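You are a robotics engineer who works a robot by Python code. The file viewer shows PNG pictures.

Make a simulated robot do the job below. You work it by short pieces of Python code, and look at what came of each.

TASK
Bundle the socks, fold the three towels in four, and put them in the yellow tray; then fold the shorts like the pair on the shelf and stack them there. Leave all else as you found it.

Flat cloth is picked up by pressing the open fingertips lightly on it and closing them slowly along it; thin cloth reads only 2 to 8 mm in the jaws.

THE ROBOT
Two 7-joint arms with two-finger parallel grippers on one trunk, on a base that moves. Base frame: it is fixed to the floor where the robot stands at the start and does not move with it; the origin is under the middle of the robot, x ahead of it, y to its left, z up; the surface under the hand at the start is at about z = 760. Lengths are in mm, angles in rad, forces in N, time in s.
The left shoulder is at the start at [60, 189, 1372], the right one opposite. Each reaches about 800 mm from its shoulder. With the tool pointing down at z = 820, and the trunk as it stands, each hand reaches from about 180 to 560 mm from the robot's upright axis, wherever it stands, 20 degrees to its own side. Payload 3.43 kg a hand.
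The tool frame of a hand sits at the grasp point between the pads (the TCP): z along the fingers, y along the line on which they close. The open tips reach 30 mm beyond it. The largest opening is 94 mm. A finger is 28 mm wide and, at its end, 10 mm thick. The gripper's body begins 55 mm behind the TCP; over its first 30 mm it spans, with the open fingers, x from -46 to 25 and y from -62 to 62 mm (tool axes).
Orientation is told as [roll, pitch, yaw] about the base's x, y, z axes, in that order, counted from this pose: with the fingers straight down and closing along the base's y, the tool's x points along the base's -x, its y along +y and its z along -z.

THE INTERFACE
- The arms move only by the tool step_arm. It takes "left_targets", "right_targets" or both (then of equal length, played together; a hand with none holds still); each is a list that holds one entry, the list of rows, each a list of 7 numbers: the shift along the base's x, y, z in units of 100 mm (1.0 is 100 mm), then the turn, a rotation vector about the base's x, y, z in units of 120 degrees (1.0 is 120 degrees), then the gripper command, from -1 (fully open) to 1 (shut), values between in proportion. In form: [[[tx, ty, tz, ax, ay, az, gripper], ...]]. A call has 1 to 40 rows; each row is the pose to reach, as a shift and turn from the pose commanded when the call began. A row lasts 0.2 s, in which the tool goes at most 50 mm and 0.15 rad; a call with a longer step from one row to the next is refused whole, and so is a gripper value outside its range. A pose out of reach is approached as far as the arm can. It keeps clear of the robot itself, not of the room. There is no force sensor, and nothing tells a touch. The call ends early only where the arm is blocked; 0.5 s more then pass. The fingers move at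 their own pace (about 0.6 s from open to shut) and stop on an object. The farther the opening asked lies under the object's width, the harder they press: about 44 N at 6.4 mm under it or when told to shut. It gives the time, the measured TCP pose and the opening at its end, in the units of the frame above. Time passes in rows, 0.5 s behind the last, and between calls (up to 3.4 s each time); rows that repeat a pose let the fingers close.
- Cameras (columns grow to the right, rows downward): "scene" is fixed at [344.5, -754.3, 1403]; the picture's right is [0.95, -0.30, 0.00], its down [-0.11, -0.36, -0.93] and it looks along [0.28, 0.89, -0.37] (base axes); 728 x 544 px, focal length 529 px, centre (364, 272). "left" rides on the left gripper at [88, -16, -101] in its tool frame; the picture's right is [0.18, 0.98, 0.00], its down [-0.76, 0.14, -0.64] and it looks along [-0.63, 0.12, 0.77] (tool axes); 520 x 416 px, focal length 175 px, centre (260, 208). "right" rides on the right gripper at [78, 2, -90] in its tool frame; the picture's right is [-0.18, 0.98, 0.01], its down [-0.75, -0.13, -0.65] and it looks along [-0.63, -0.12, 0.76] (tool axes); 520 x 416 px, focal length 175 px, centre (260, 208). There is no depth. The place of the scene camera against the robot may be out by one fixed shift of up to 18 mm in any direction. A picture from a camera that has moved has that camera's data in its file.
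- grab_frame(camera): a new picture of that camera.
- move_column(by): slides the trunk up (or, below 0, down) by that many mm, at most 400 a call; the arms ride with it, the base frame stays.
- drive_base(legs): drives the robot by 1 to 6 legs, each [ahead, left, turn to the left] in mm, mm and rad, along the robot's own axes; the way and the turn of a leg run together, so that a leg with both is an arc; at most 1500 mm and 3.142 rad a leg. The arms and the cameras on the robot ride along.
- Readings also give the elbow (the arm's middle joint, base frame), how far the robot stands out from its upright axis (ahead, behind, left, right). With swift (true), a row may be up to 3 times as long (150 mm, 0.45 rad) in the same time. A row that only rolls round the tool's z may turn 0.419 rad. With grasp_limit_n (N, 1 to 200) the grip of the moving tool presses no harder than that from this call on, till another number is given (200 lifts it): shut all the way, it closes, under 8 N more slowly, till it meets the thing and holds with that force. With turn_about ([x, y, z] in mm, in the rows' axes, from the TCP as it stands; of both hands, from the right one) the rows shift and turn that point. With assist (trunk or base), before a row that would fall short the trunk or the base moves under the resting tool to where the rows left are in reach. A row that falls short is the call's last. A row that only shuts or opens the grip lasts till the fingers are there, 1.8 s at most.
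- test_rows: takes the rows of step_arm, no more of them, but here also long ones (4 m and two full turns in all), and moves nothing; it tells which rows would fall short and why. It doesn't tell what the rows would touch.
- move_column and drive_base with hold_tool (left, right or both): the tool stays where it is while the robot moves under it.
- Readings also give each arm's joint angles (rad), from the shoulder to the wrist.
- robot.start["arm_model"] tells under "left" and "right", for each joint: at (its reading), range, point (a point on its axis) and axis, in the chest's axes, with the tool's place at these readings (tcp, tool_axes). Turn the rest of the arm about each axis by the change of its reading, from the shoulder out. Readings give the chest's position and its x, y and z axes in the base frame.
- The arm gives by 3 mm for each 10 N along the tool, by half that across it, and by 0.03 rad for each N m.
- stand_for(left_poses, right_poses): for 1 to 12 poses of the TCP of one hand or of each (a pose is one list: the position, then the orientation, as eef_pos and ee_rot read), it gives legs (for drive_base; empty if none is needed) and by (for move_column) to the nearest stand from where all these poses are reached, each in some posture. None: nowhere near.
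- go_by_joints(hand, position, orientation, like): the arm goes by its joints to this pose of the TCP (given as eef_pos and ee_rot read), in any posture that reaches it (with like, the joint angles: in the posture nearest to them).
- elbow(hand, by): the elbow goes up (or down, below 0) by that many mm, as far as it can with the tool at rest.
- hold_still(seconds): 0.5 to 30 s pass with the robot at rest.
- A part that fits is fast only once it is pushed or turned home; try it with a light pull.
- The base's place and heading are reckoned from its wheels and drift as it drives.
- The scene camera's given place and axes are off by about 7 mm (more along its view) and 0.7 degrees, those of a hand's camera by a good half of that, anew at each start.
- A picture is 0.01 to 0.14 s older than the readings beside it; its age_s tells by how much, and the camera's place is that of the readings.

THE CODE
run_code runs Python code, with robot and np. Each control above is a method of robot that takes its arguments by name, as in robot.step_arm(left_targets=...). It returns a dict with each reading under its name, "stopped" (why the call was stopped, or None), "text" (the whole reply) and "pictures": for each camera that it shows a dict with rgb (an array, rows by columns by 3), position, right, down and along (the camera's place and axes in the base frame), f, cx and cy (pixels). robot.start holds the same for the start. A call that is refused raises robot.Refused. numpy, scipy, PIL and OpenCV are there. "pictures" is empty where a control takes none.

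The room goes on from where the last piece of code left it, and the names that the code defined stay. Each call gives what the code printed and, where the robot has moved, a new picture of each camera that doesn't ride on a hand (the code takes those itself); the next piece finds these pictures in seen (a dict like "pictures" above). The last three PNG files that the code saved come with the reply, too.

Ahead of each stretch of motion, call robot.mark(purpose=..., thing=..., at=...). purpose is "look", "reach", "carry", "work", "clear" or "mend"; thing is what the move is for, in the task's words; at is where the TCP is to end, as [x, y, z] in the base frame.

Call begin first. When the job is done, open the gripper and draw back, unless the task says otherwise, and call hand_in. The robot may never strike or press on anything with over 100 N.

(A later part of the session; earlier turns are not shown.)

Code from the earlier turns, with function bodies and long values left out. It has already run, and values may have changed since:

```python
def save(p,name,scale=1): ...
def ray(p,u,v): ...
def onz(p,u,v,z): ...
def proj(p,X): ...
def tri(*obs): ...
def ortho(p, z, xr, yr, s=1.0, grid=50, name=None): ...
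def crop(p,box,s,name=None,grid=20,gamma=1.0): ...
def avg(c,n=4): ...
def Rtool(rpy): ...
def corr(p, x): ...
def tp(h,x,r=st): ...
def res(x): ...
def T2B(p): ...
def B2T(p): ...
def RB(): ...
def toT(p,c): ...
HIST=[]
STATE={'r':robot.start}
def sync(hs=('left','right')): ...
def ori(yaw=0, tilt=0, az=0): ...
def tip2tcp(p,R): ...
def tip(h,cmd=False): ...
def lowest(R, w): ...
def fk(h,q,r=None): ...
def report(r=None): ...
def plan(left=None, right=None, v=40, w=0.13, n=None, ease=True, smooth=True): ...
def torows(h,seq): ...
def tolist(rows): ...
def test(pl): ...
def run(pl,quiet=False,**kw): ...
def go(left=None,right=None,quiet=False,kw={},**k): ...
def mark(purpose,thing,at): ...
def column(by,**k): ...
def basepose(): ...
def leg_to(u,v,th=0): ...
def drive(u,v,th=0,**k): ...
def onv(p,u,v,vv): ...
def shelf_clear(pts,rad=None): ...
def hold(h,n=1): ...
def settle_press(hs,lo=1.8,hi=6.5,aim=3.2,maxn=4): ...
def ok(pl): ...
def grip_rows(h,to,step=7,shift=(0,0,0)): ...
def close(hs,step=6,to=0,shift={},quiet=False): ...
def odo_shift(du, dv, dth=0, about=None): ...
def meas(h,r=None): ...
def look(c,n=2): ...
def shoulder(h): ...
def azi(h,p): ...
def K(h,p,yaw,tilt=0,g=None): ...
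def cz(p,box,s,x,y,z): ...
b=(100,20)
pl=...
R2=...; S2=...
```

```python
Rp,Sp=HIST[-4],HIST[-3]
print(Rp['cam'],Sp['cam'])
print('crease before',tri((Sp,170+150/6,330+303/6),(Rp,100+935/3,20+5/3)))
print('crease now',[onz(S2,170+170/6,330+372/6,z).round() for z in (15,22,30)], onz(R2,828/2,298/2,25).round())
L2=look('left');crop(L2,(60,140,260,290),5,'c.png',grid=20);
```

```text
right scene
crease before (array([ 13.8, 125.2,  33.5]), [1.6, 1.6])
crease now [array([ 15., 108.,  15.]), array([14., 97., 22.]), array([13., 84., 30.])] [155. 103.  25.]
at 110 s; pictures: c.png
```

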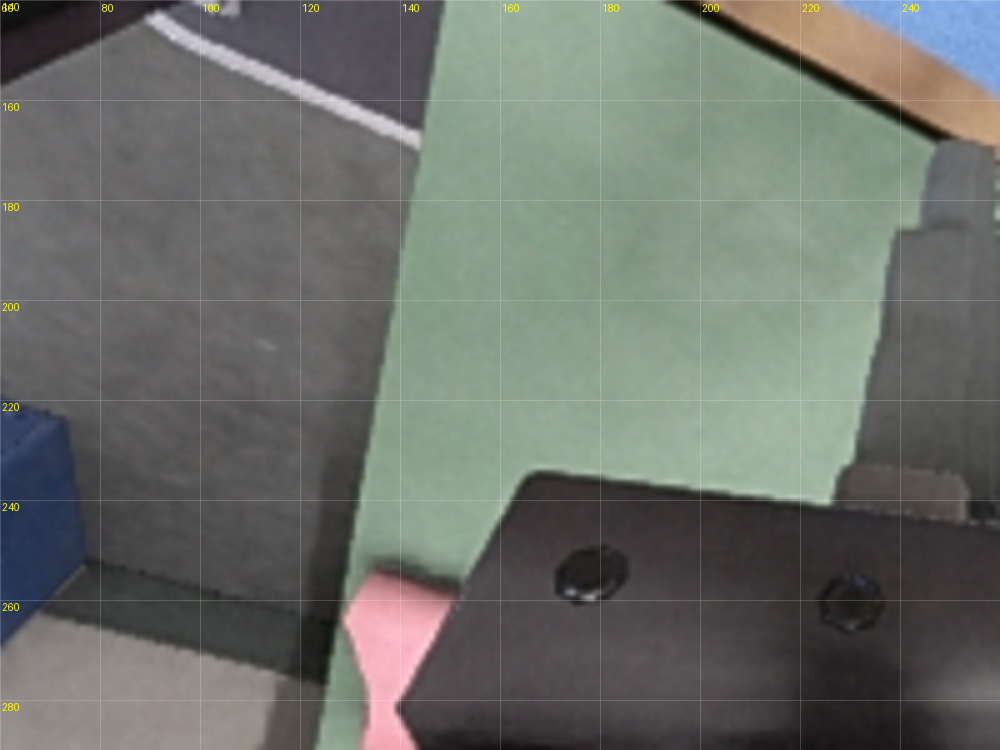

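```python
mark('mend','pink towel',[91,-60,52])
close(['right'],step=10,quiet=True)
print(STATE['r']['right_opening'])
pl=plan(right=[([99,-35,165],ori(0,8,90),None),([96,85,200],ori(0),None),([94,185,165],ori(0),None)],v=32,w=0.1)
if ok(pl): run(pl,quiet=True)
S2=look('scene');crop(S2,(170,300,330,470),6,'c.png',grid=0)
pl=plan(right=[([94,75,145],ori(0,8,90),None),([93,0,92],ori(0,20,90),None),([92,-30,52],ori(0,32,90),None),([92,-42,29],ori(0,40,90),None)],v=[32,28,18,12],w=0.1)
if ok(pl): run(pl)
R2=look('right');crop(R2,(100,20,480,260),3,'a.png',grid=0);S2=look('scene');crop(S2,(170,330,330,470),6,'b.png',grid=0);
```

```text
8.8
13 rows: every row is in reach
14 rows: every row is in reach
left tip [148.9 520.6 141. ] err [-1.   0.6  1. ] [-0.     0.001 -0.004] open 17.4 elbow [ -4. 434. 592.] shelf 133 q [ 0.52  0.69  0.07  1.82  0.    0.57 -1.75]
right tip [ 90.7 -41.   30. ] err [-1.2  1.1  1. ] [-0.003  0.004 -0.002] open 7.5 elbow [  50. -174.  482.] shelf 192 q [ 0.42  0.84  0.54  1.74  1.12  0.71 -1.53]
t 122.0 base [-266.  131.] 0.002 shoulder z 377
at 122 s; pictures: scene, c.png, a.png, b.png
```

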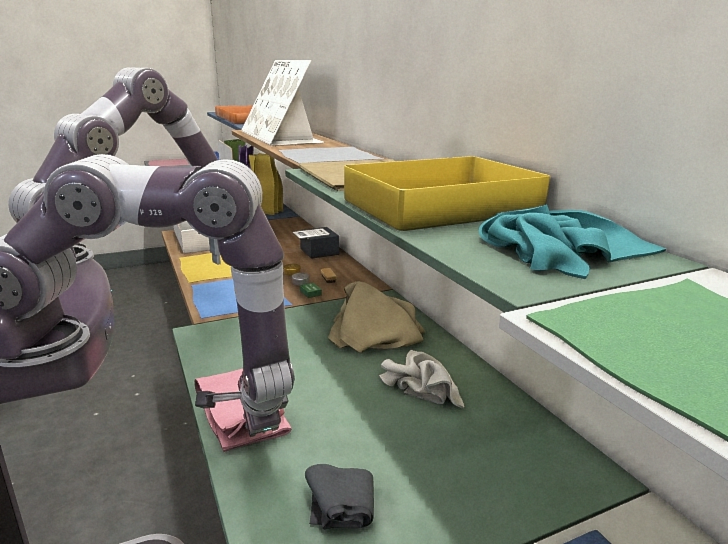

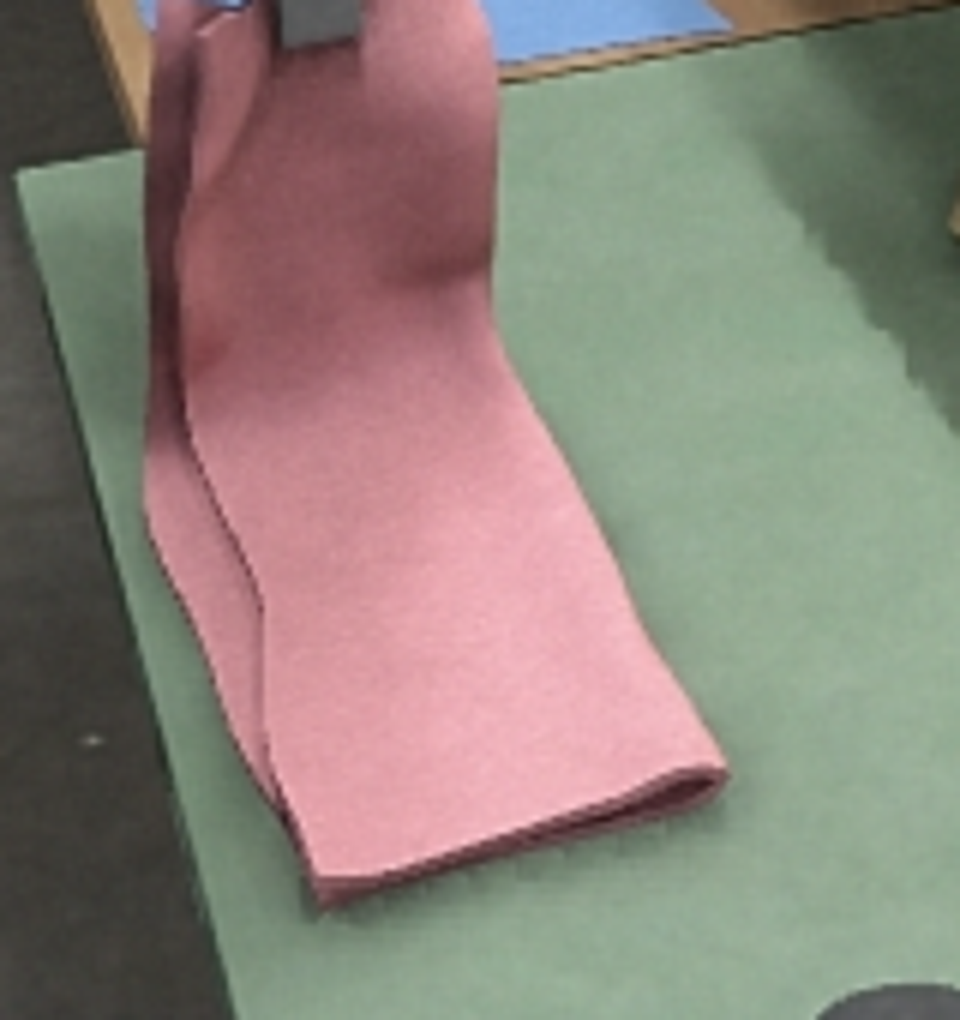

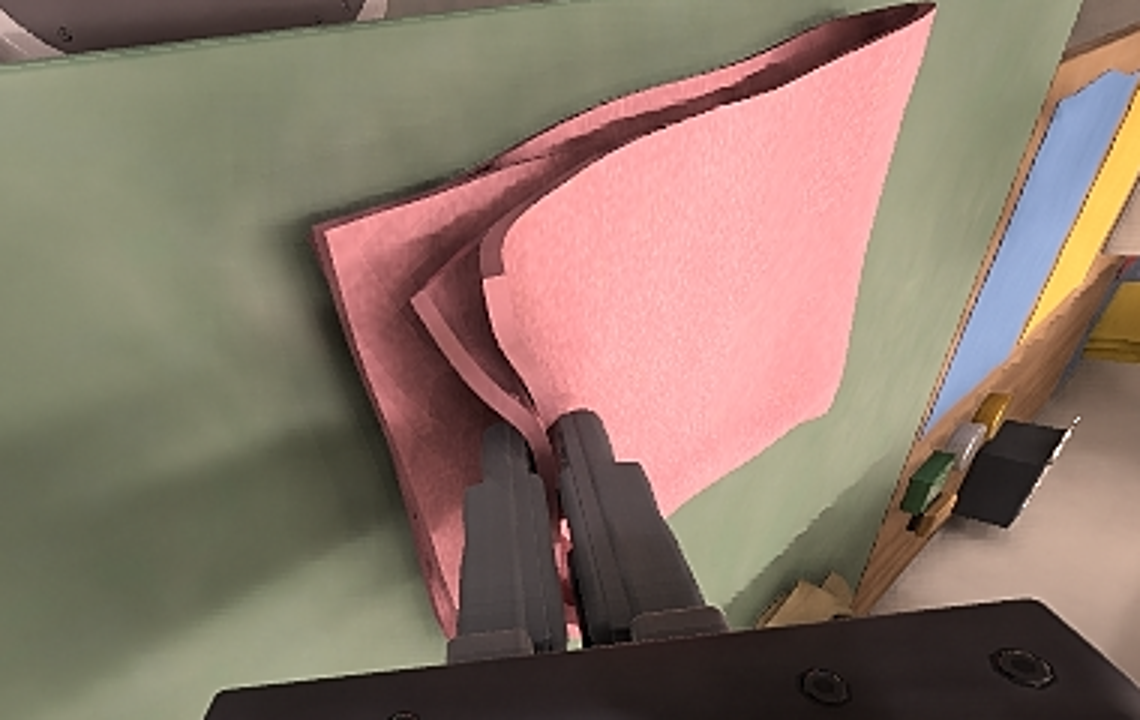

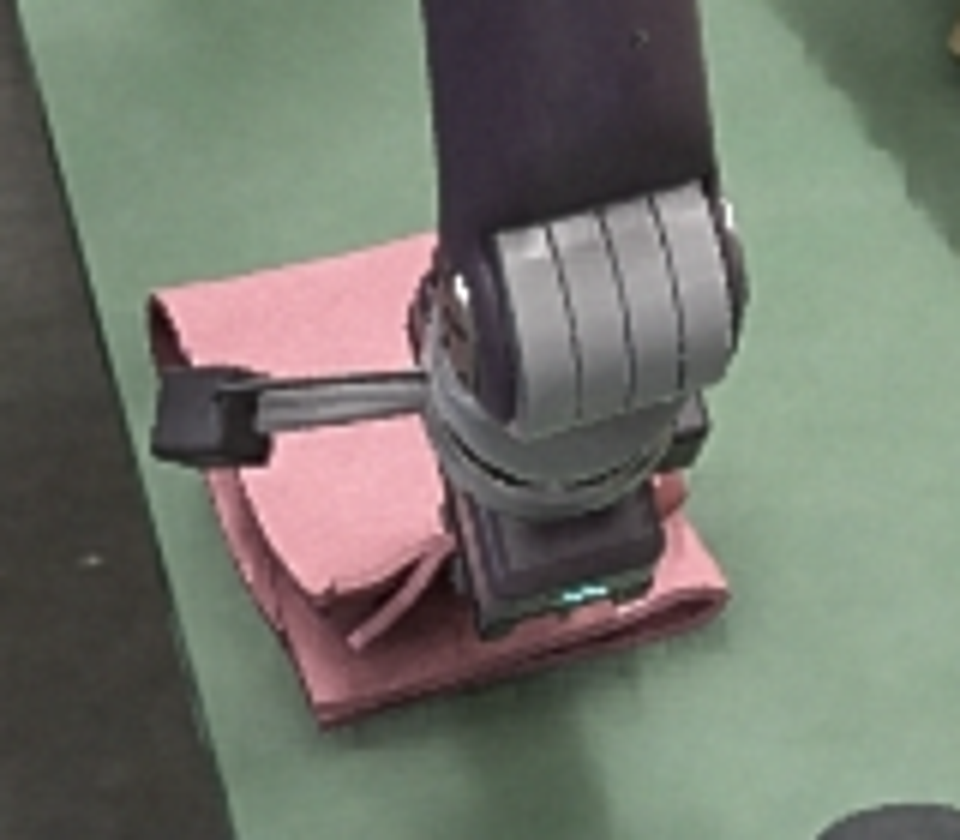

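```python
go(right=[([92,-47,28],None,None)],v=10,ease=False,quiet=True)
mark('clear','pink towel',[110,-130,110])
close(['right'],step=14,to=56,shift={'right':(0,-4,13)},quiet=True)
pl=plan(right=[([92,-86,62],ori(0,36,90),None),([125,-110,115],ori(0,16,90),None)],v=[16,28],w=0.12)
if ok(pl):
    run(pl)
    R2=look('right');save(R2,'a.png',2);S2=look('scene');crop(S2,(170,330,330,470),6,'b.png',grid=0);
```

```text
7 rows: every row is in reach
left tip [149.1 520.9 140.8] err [-0.9  0.9  0.8] [-0.     0.001 -0.004] open 17.4 elbow [ -4. 434. 592.] shelf 133 q [ 0.52  0.69  0.07  1.82  0.    0.57 -1.75]
right tip [ 124.1 -109.1  116.9] err [-0.9  1.   2. ] [-0.003 -0.     0.   ] open 55.6 elbow [   8. -134.  590.] shelf 161 q [ 0.33  0.56  0.3   1.95  0.58  0.49 -0.87]
t 125.5 base [-266.  131.] 0.002 shoulder z 377
at 126 s; pictures: scene, a.png, b.png
```

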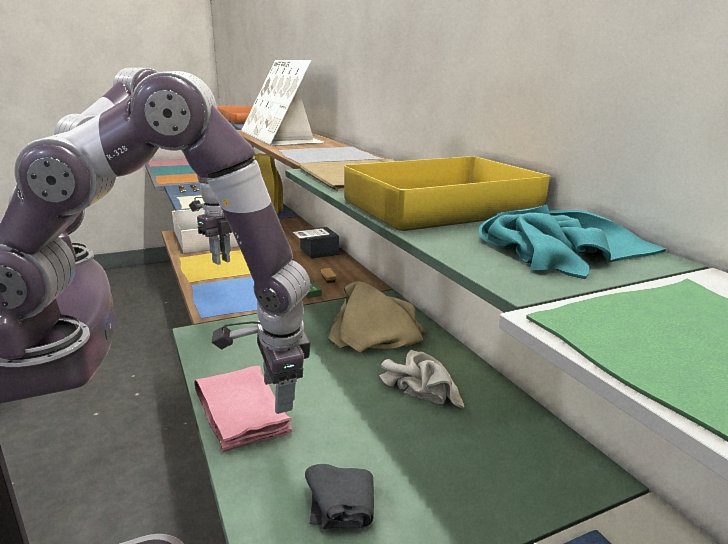

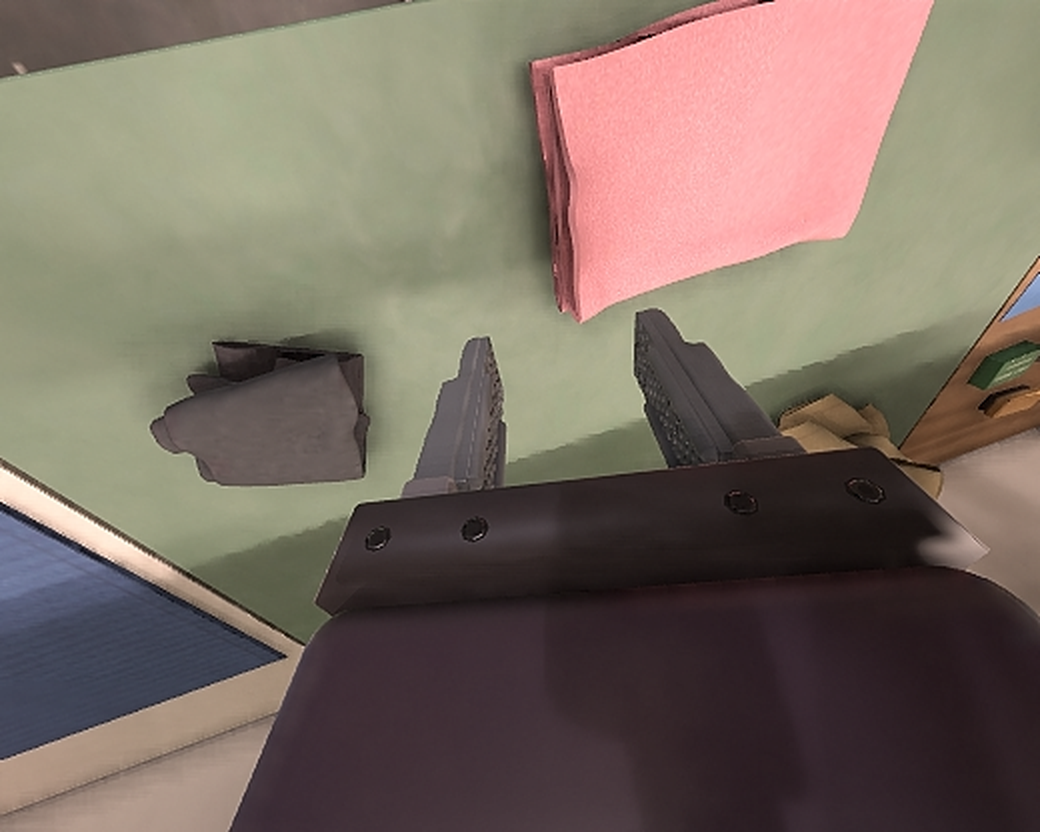

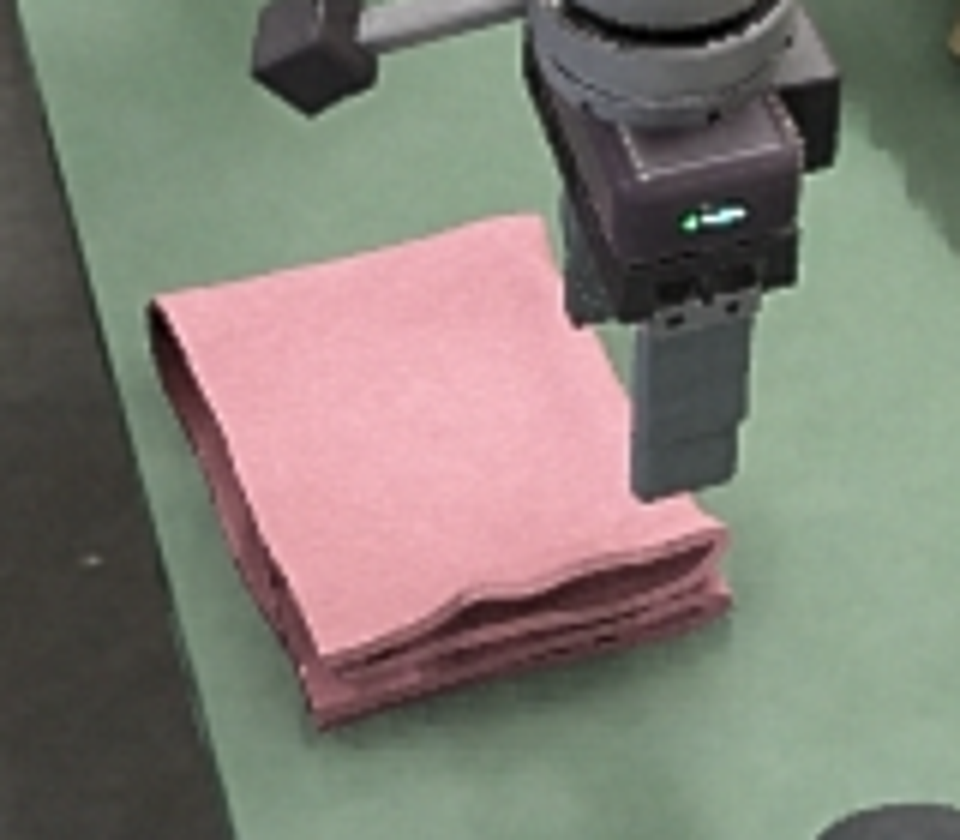

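```python
mark('reach','pink towel and sock bundle',[88,128,100])
pl=plan(left=[([135,330,125],ori(-35),40),([90,130,70],ori(0,9,-90),58)],
        right=[([150,-210,115],ori(40,7,90),75),([170,-275,85],ori(82),94)],v=[42,38],w=0.14)
if ok(pl):
    run(pl)
    L2=look('left');R2=look('right')
    ortho(L2,20,(-10,200),(-100,200),3,name='a.png');ortho(R2,20,(80,260),(-370,-190),4,name='b.png');save(R2,'c.png',2)
```

```text
13 rows: every row is in reach
left tip [ 89.1 131.5  71.3] err [-0.8  1.5  1.3] [ 0.     0.002 -0.002] open 58.5 elbow [  7. 208. 568.] shelf 201 q [-0.47  0.58  0.41  1.94  0.81  0.2  -0.33]
right tip [ 169.4 -274.2   85.6] err [-0.6  0.9  0.6] [-0.005  0.001  0.   ] open 93.6 elbow [  26. -193.  541.] shelf 122 q [ 0.52  0.78  0.26  1.59 -0.01  0.51 -1.94]
t 129.2 base [-266.  131.] 0.002 shoulder z 377
at 129 s; pictures: scene, a.png, b.png, c.png
```

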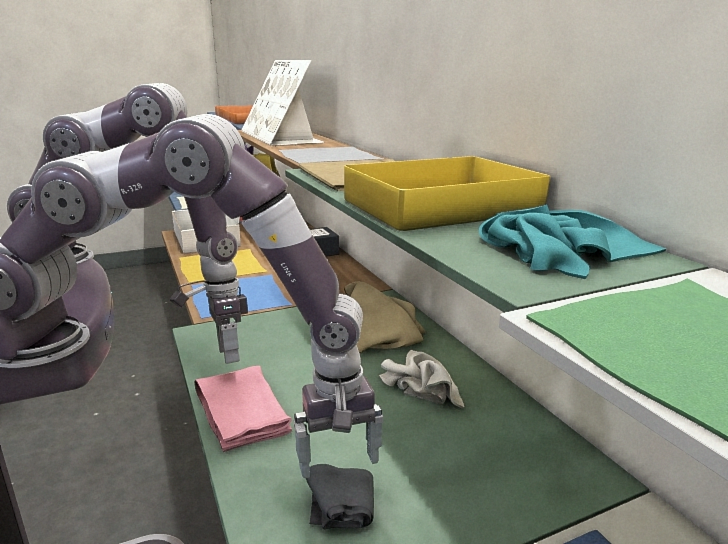

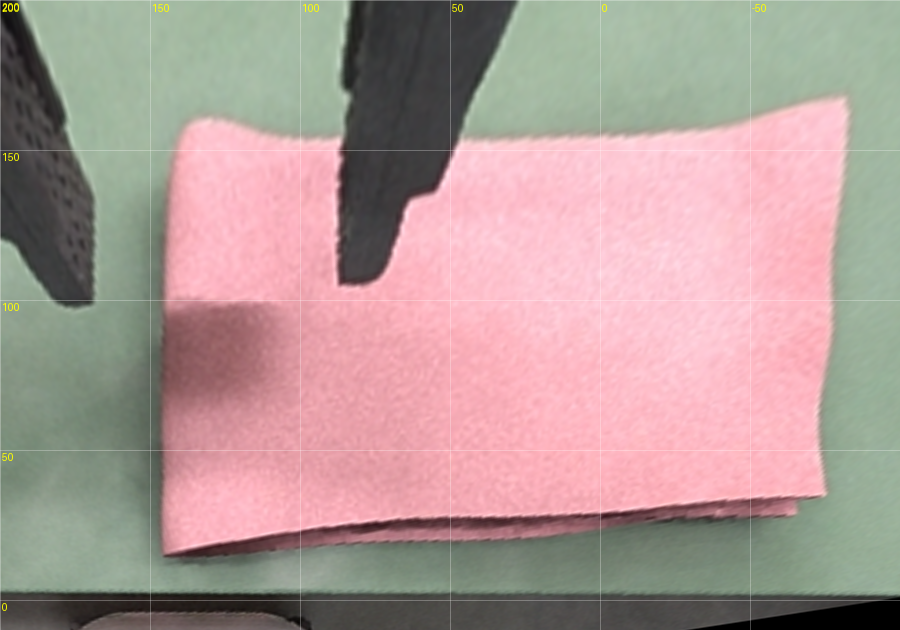

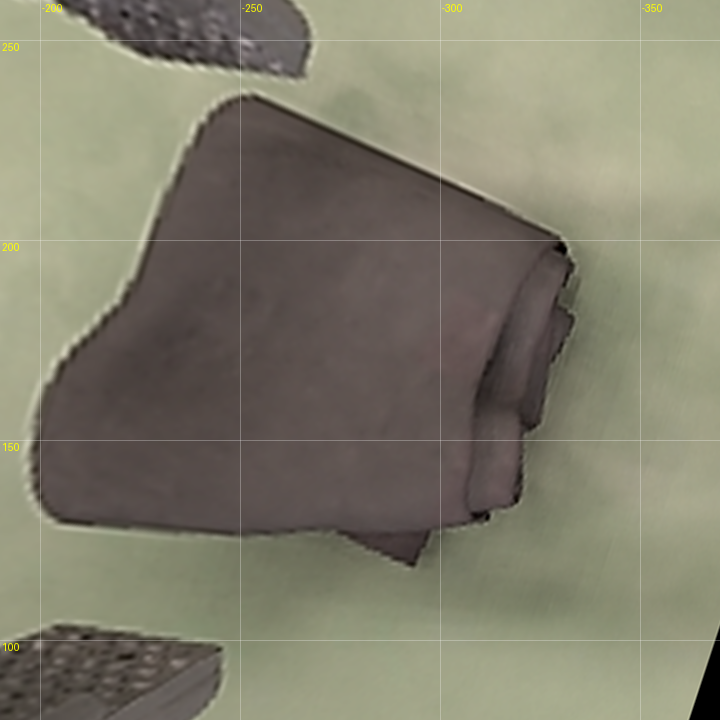

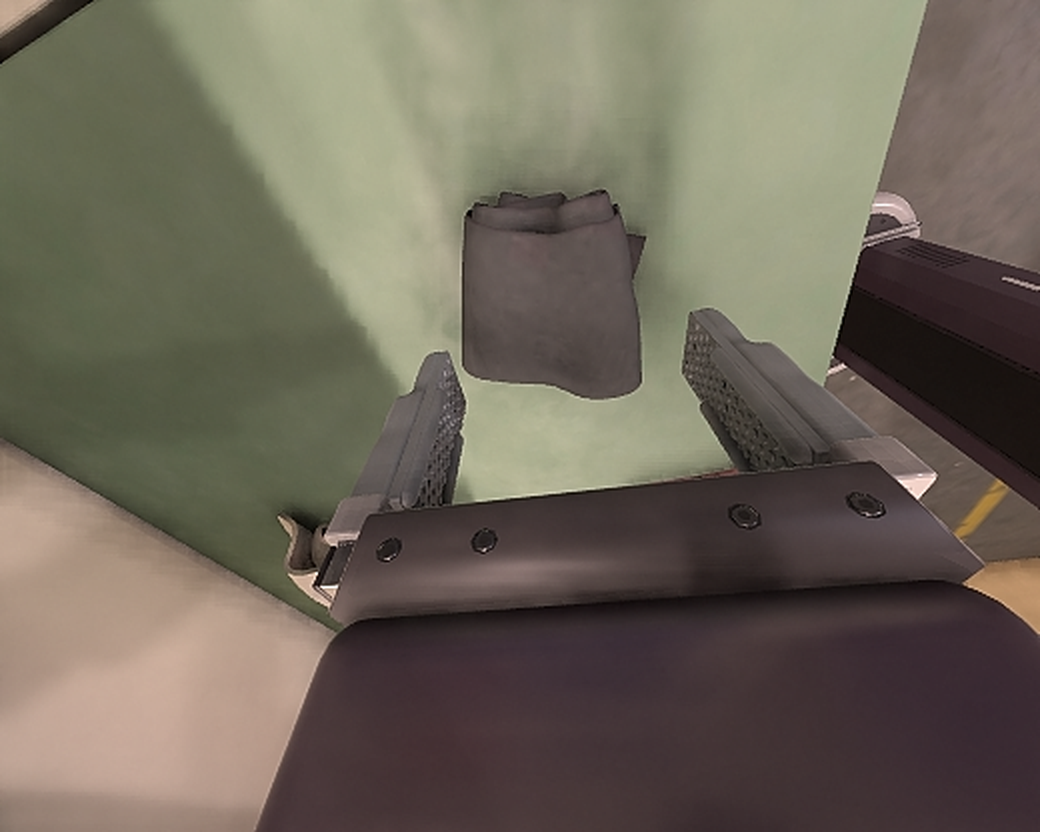

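```python
mark('reach','pink towel and sock bundle',[88,124,38])
go(left=[([88,124,42],None,52),([88,124,7.5],None,None)],right=[([169,-295,52],ori(75),None),([169,-295,3],None,None)],v=[18,12],quiet=True)
R2=look('right');crop(R2,(150,60,410,260),4,'c.png',grid=0)
settle_press(['left'],lo=1.5,hi=7)
lr=grip_rows('left',0,7,(0,-16,-2));rr=grip_rows('right',42,7)
n=max(len(lr),len(rr));run({'left':lr+[lr[-1]]*(n-len(lr)),'right':rr+[rr[-1]]*(n-len(rr))})
L2=look('left');R2=look('right');crop(L2,(100,20,420,260),3.5,'a.png',grid=0);crop(R2,(150,60,410,260),4,'b.png',grid=0);
```

```text
pressed: {'left': (np.float64(8.0), np.float64(3.5))}
left tip [ 87.9 111.2   9.7] err [-0.2  3.3  7.2] [-0.002 -0.004  0.003] open 13.8 elbow [ 16. 187. 510.] shelf 210 q [-0.52  0.65  0.67  1.66  1.03  0.16 -0.49]
right tip [ 167.7 -293.4    4.9] err [-1.3  1.5  1.9] [ 0.004  0.001 -0.004] open 39.8 elbow [  44. -218.  474.] shelf 150 q [ 0.56  1.01  0.28  1.43  0.    0.43 -1.87]
t 133.5 base [-266.  131.] 0.002 shoulder z 377
at 134 s; pictures: scene, c.png, a.png, b.png
```

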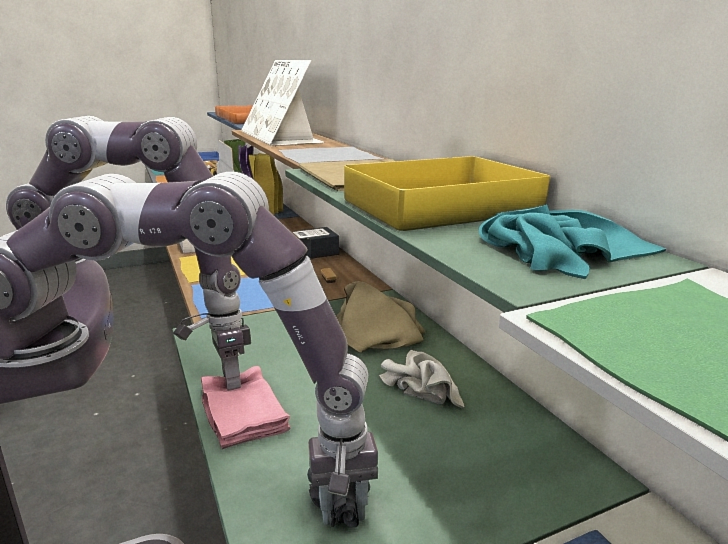

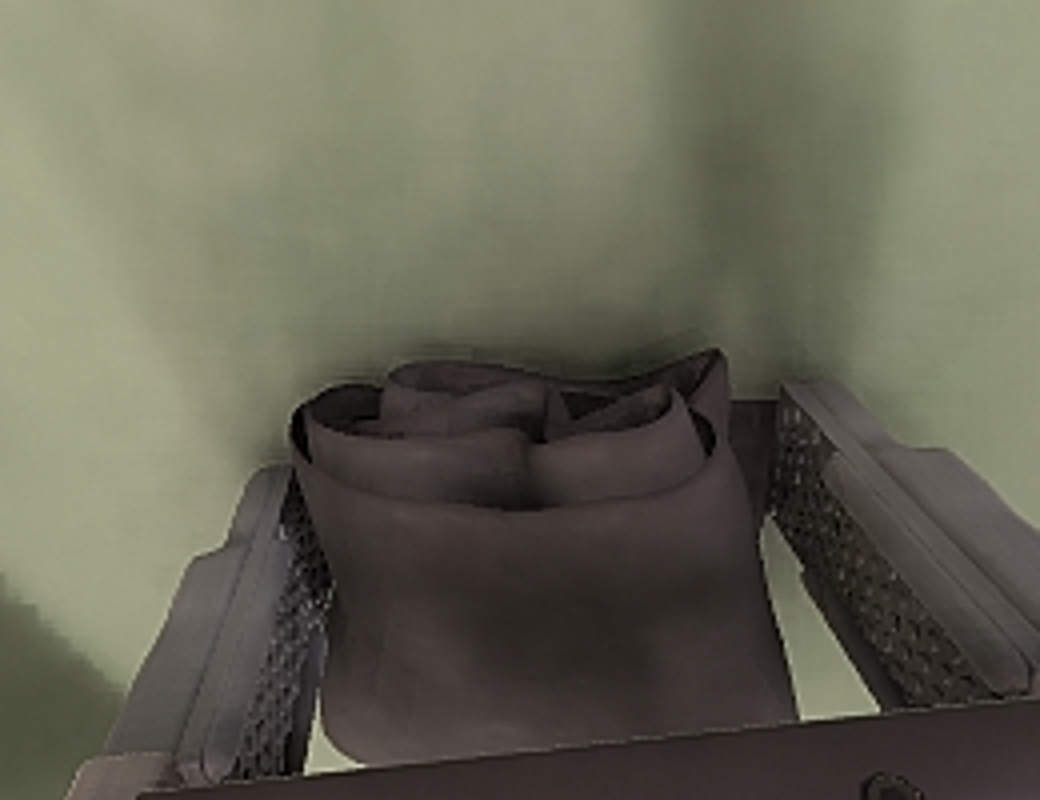

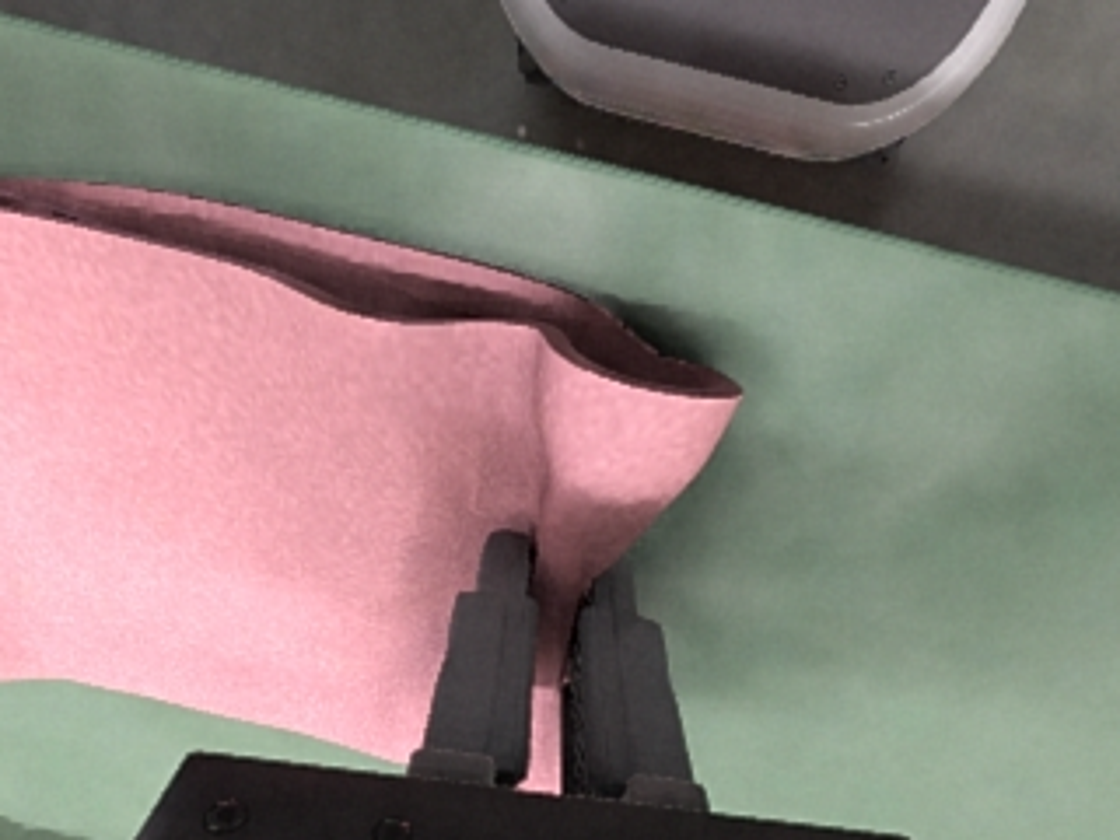

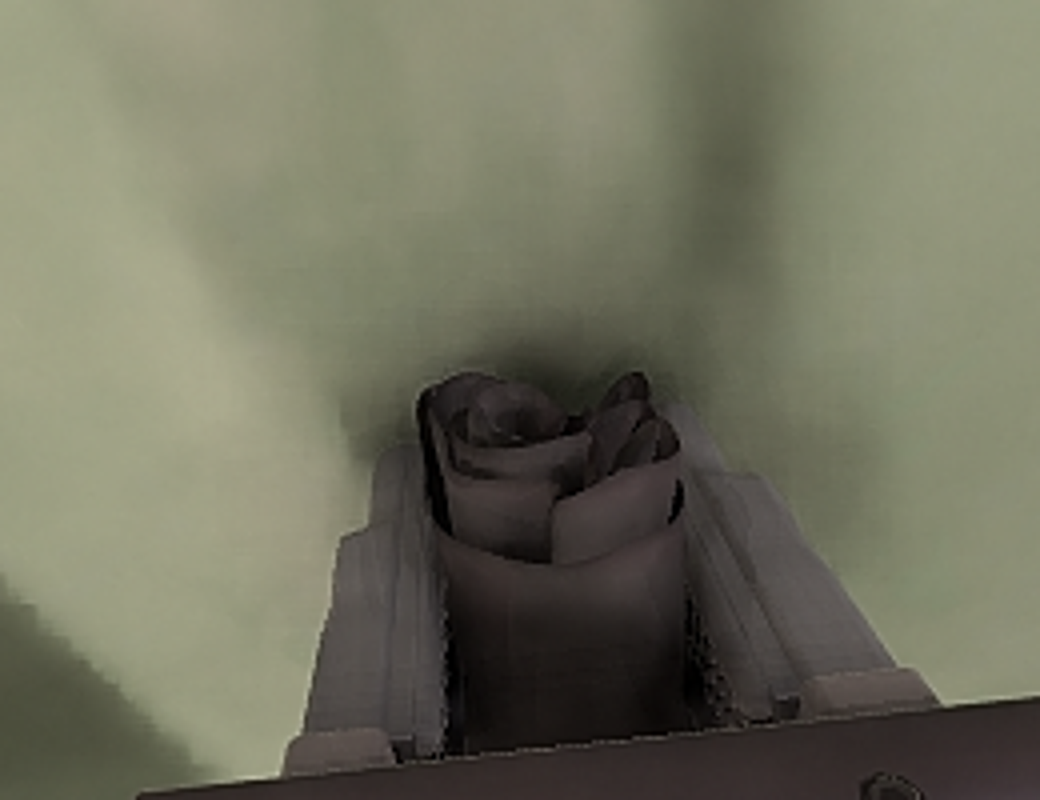

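```python
mark('carry','pink towel and sock bundle',[250,20,660])
close(['right'],to=32,step=8,quiet=True)
pl=plan(left=[([95,90,60],ori(0,4,-90),None),([125,110,150],ori(-10),None),([170,200,250],ori(-45),None)],
        right=[([169,-292,50],None,None),([172,-240,120],ori(50),None),([175,-150,215],ori(15),None)],v=[20,30,35],w=0.13)
if ok(pl):
    run(pl)
    S2=look('scene');crop(S2,(170,200,430,500),4,'a.png',grid=0)
    R2=look('right');save(R2,'b.png',2)
```

```text
13 rows: every row is in reach
left tip [169.1 201.7 250.6] err [-1.   1.7  0.6] [ 0.001 -0.001  0.002] open 11.2 elbow [-46. 266. 651.] shelf 112 q [-0.3   0.55 -0.2   1.97 -0.    0.82 -0.48]
right tip [ 173.7 -149.3  215.9] err [-1.3  0.7  0.9] [0.001 0.002 0.001] open 31.2 elbow [ -28. -103.  633.] shelf 104 q [ 0.23  0.41  0.21  1.8  -0.    0.73 -0.49]
t 139.0 base [-266.  131.] 0.002 shoulder z 377
at 142 s; pictures: scene, a.png, b.png
```

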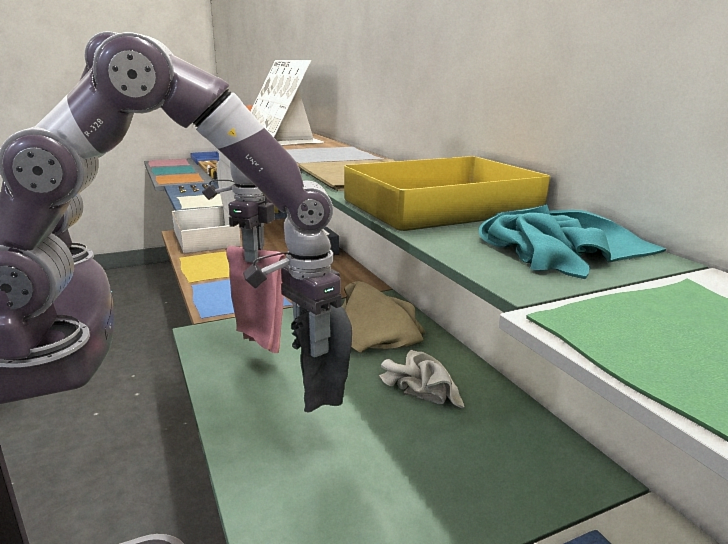

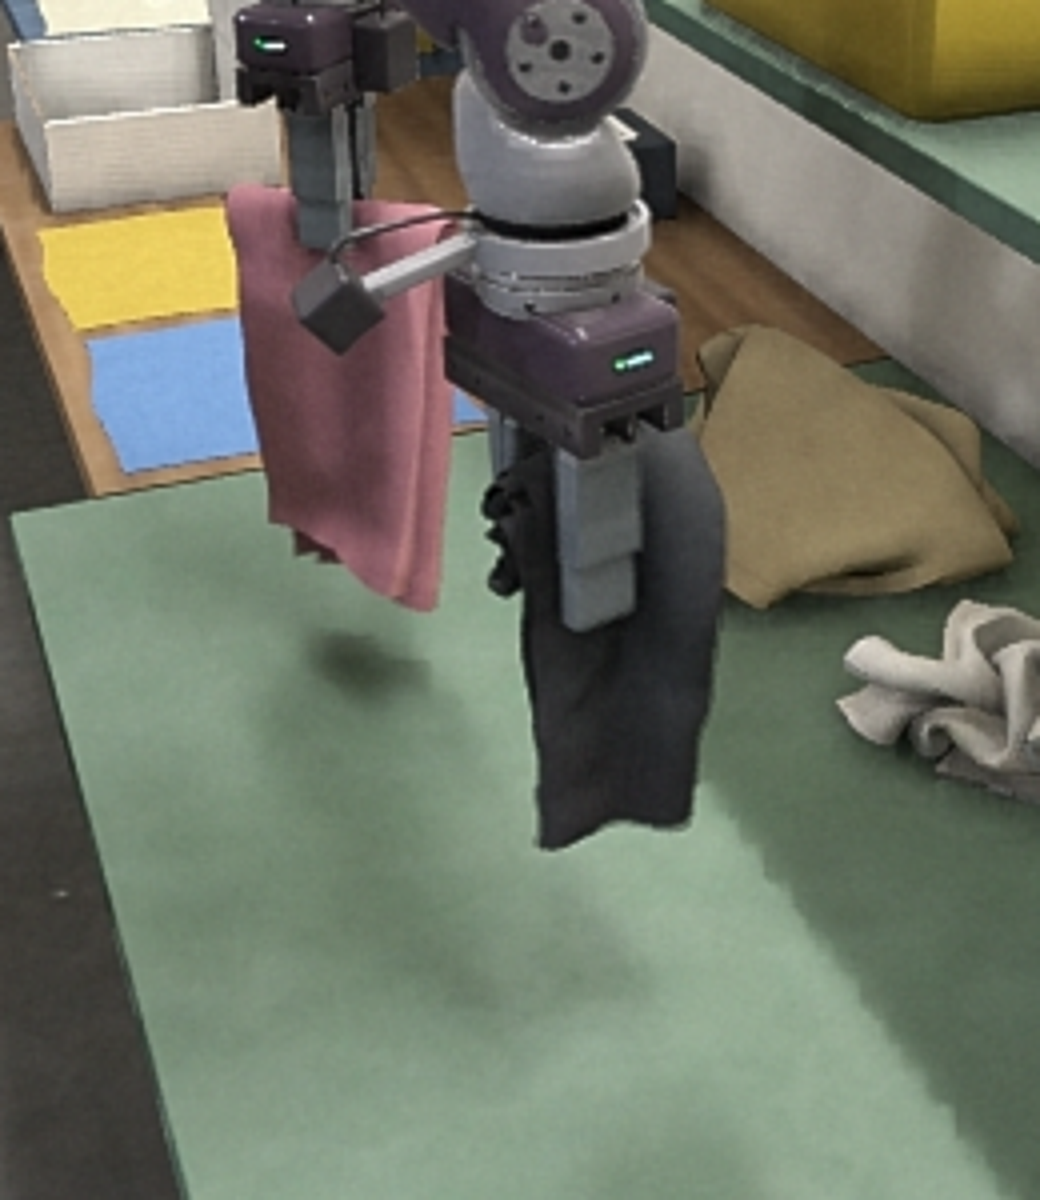

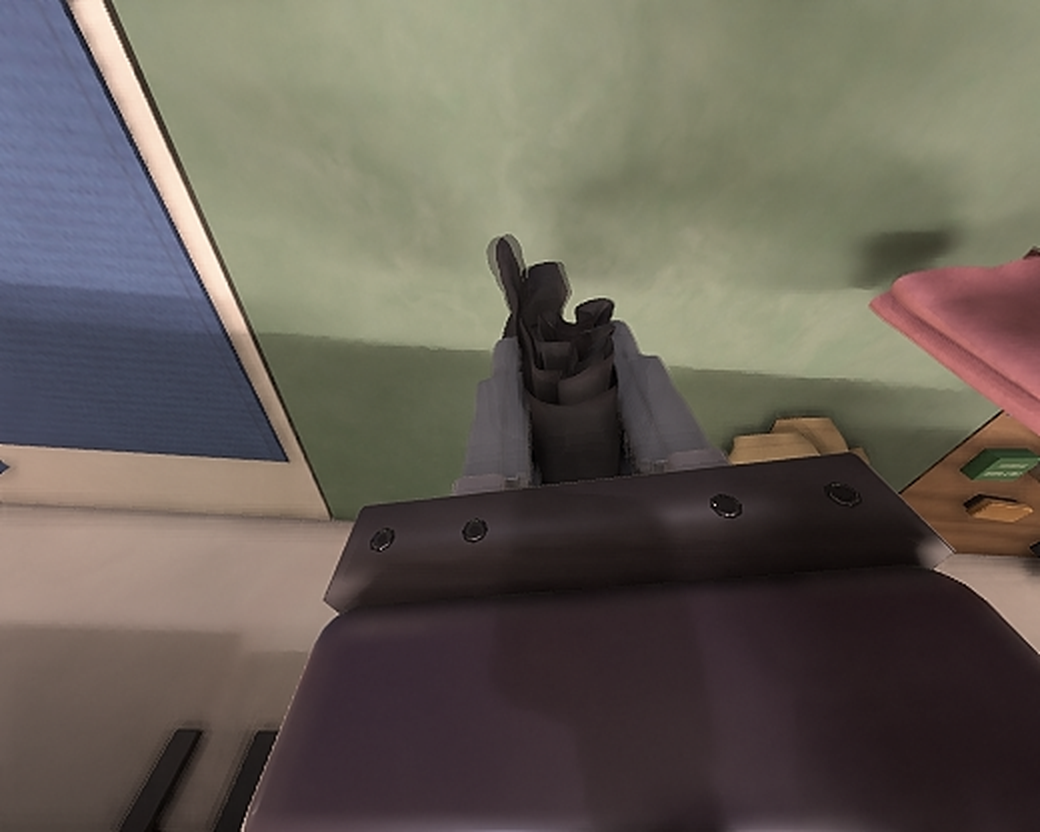

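```python
column(265)
pl=plan(left=[K('left',[185,280,650],-90,22)],right=[K('right',[180,-60,590],0,15)],v=35,w=0.11)
if ok(pl):
    run(pl,quiet=True)
    drive(-150,-130)
    L2=look('left');R2=look('right');save(L2,'a.png',2);save(R2,'b.png',2)
```

```text
left tip [168.9 201.1 515. ] err [0. 0. 0.] [0. 0. 0.] open 11.2 elbow [-46. 266. 916.] shelf 290 q [-0.3   0.54 -0.19  1.97 -0.    0.82 -0.48]
right tip [ 174.4 -149.5  480.7] err [0. 0. 0.] [0. 0. 0.] open 30.4 elbow [ -25. -104.  900.] shelf 252 q [ 0.23  0.46  0.11  1.86 -0.    0.72 -0.49]
t 149.7 base [-266.  131.] 0.002 shoulder z 642
10 rows: every row is in reach
left tip [305.6  23.  650.4] err [0. 0. 0.] [0. 0. 0.] open 11.2 elbow [-42.  57. 961.] shelf 383 q [-0.1   0.17 -0.26  2.11  0.    0.74 -1.48]
right tip [ 299.5 -315.9  591.4] err [0. 0. 0.] [0. 0. 0.] open 31.2 elbow [  -4. -316.  951.] shelf 325 q [-0.01  0.13  0.05  2.02 -0.01  0.68  0.02]
t 157.3 base [-144. -130.] -0.003 shoulder z 642
at 160 s; pictures: scene, a.png, b.png
```

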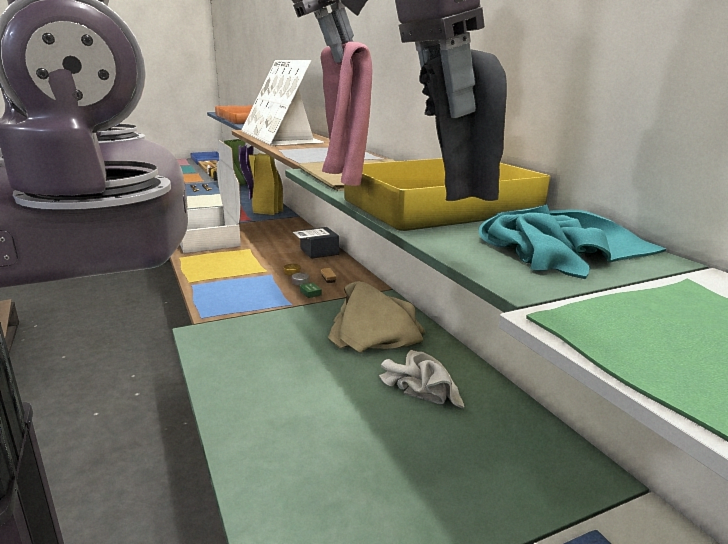

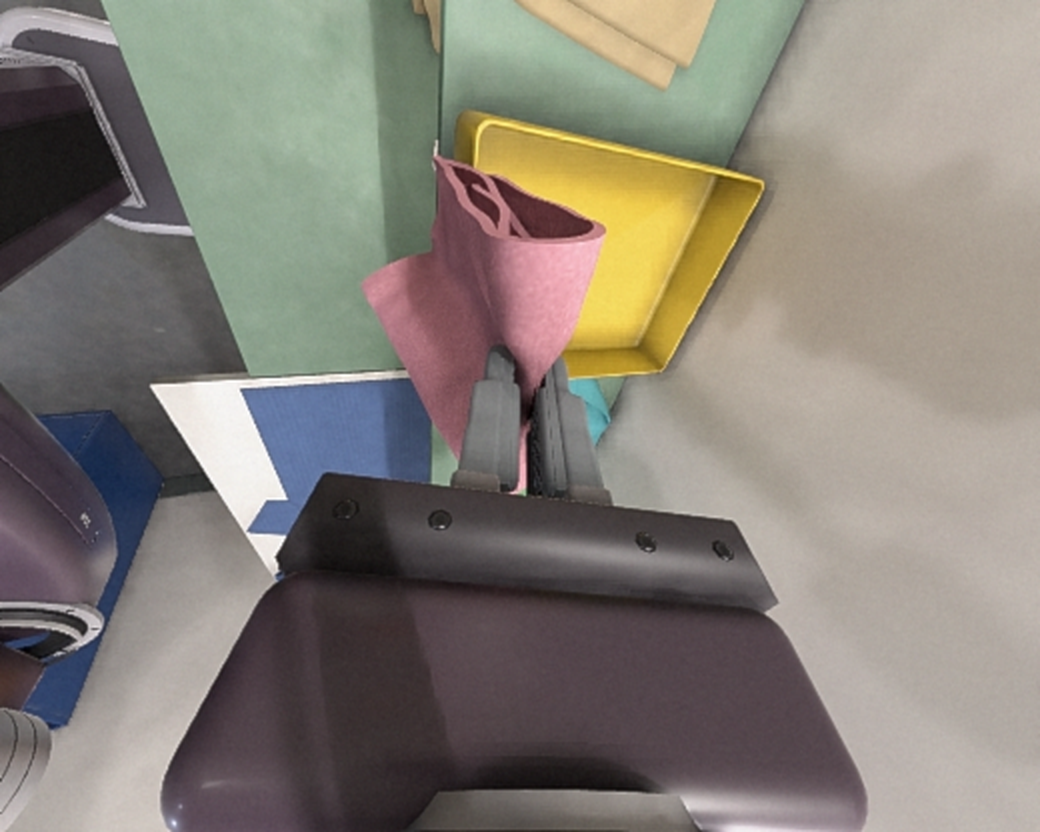

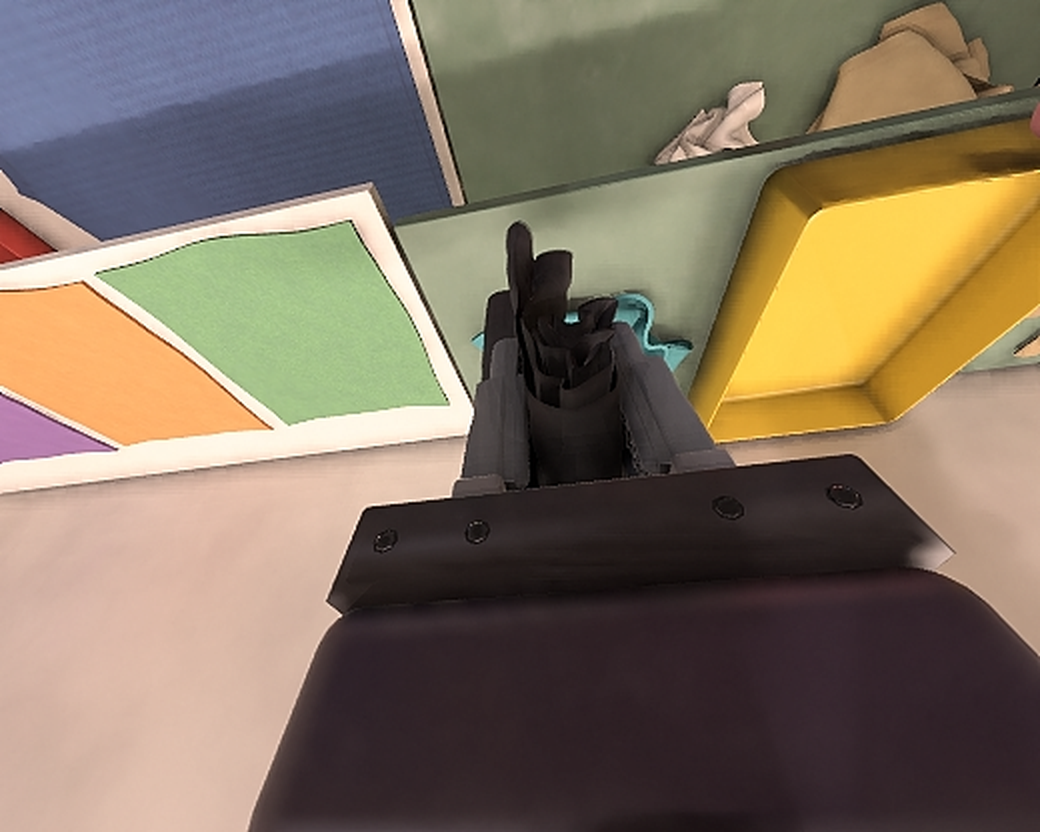

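```python
print('L rim',[onz(L2,u/2,v/2,460).round() for u,v in [(477,118),(764,182),(665,372)]])
print('R rim',[onz(R2,u/2,v/2,460).round() for u,v in [(815,212),(893,422),(713,440)]])
print('tri BL',tri((L2,764/2,182/2),(R2,893/2,422/2)), 'floor BL',tri((L2,716/2,176/2),(R2,867/2,383/2)))
print('shelf corner R',onz(R2,397/2,226/2,389).round())
ortho(L2,460,(300,680),(-180,140),2.5,name='a.png');ortho(R2,460,(300,680),(-180,140),2.5,name='b.png');ortho(L2,400,(300,680),(80,400),2.5,name='c.png');
```

```text
L rim [array([334.,  99., 460.]), array([640.,  98., 460.]), array([ 650., -142.,  460.])]
R rim [array([ 335., -139.,  460.]), array([641.,  97., 460.]), array([ 633., -125.,  460.])]
tri BL (array([641.6,  98.1, 459.2]), [0.4, 0.4]) floor BL (array([630.9,  92.2, 403.5]), [1.4, 1.4])
shelf corner R [ 322. -436.  389.]
at 160 s; pictures: a.png, b.png, c.png
```

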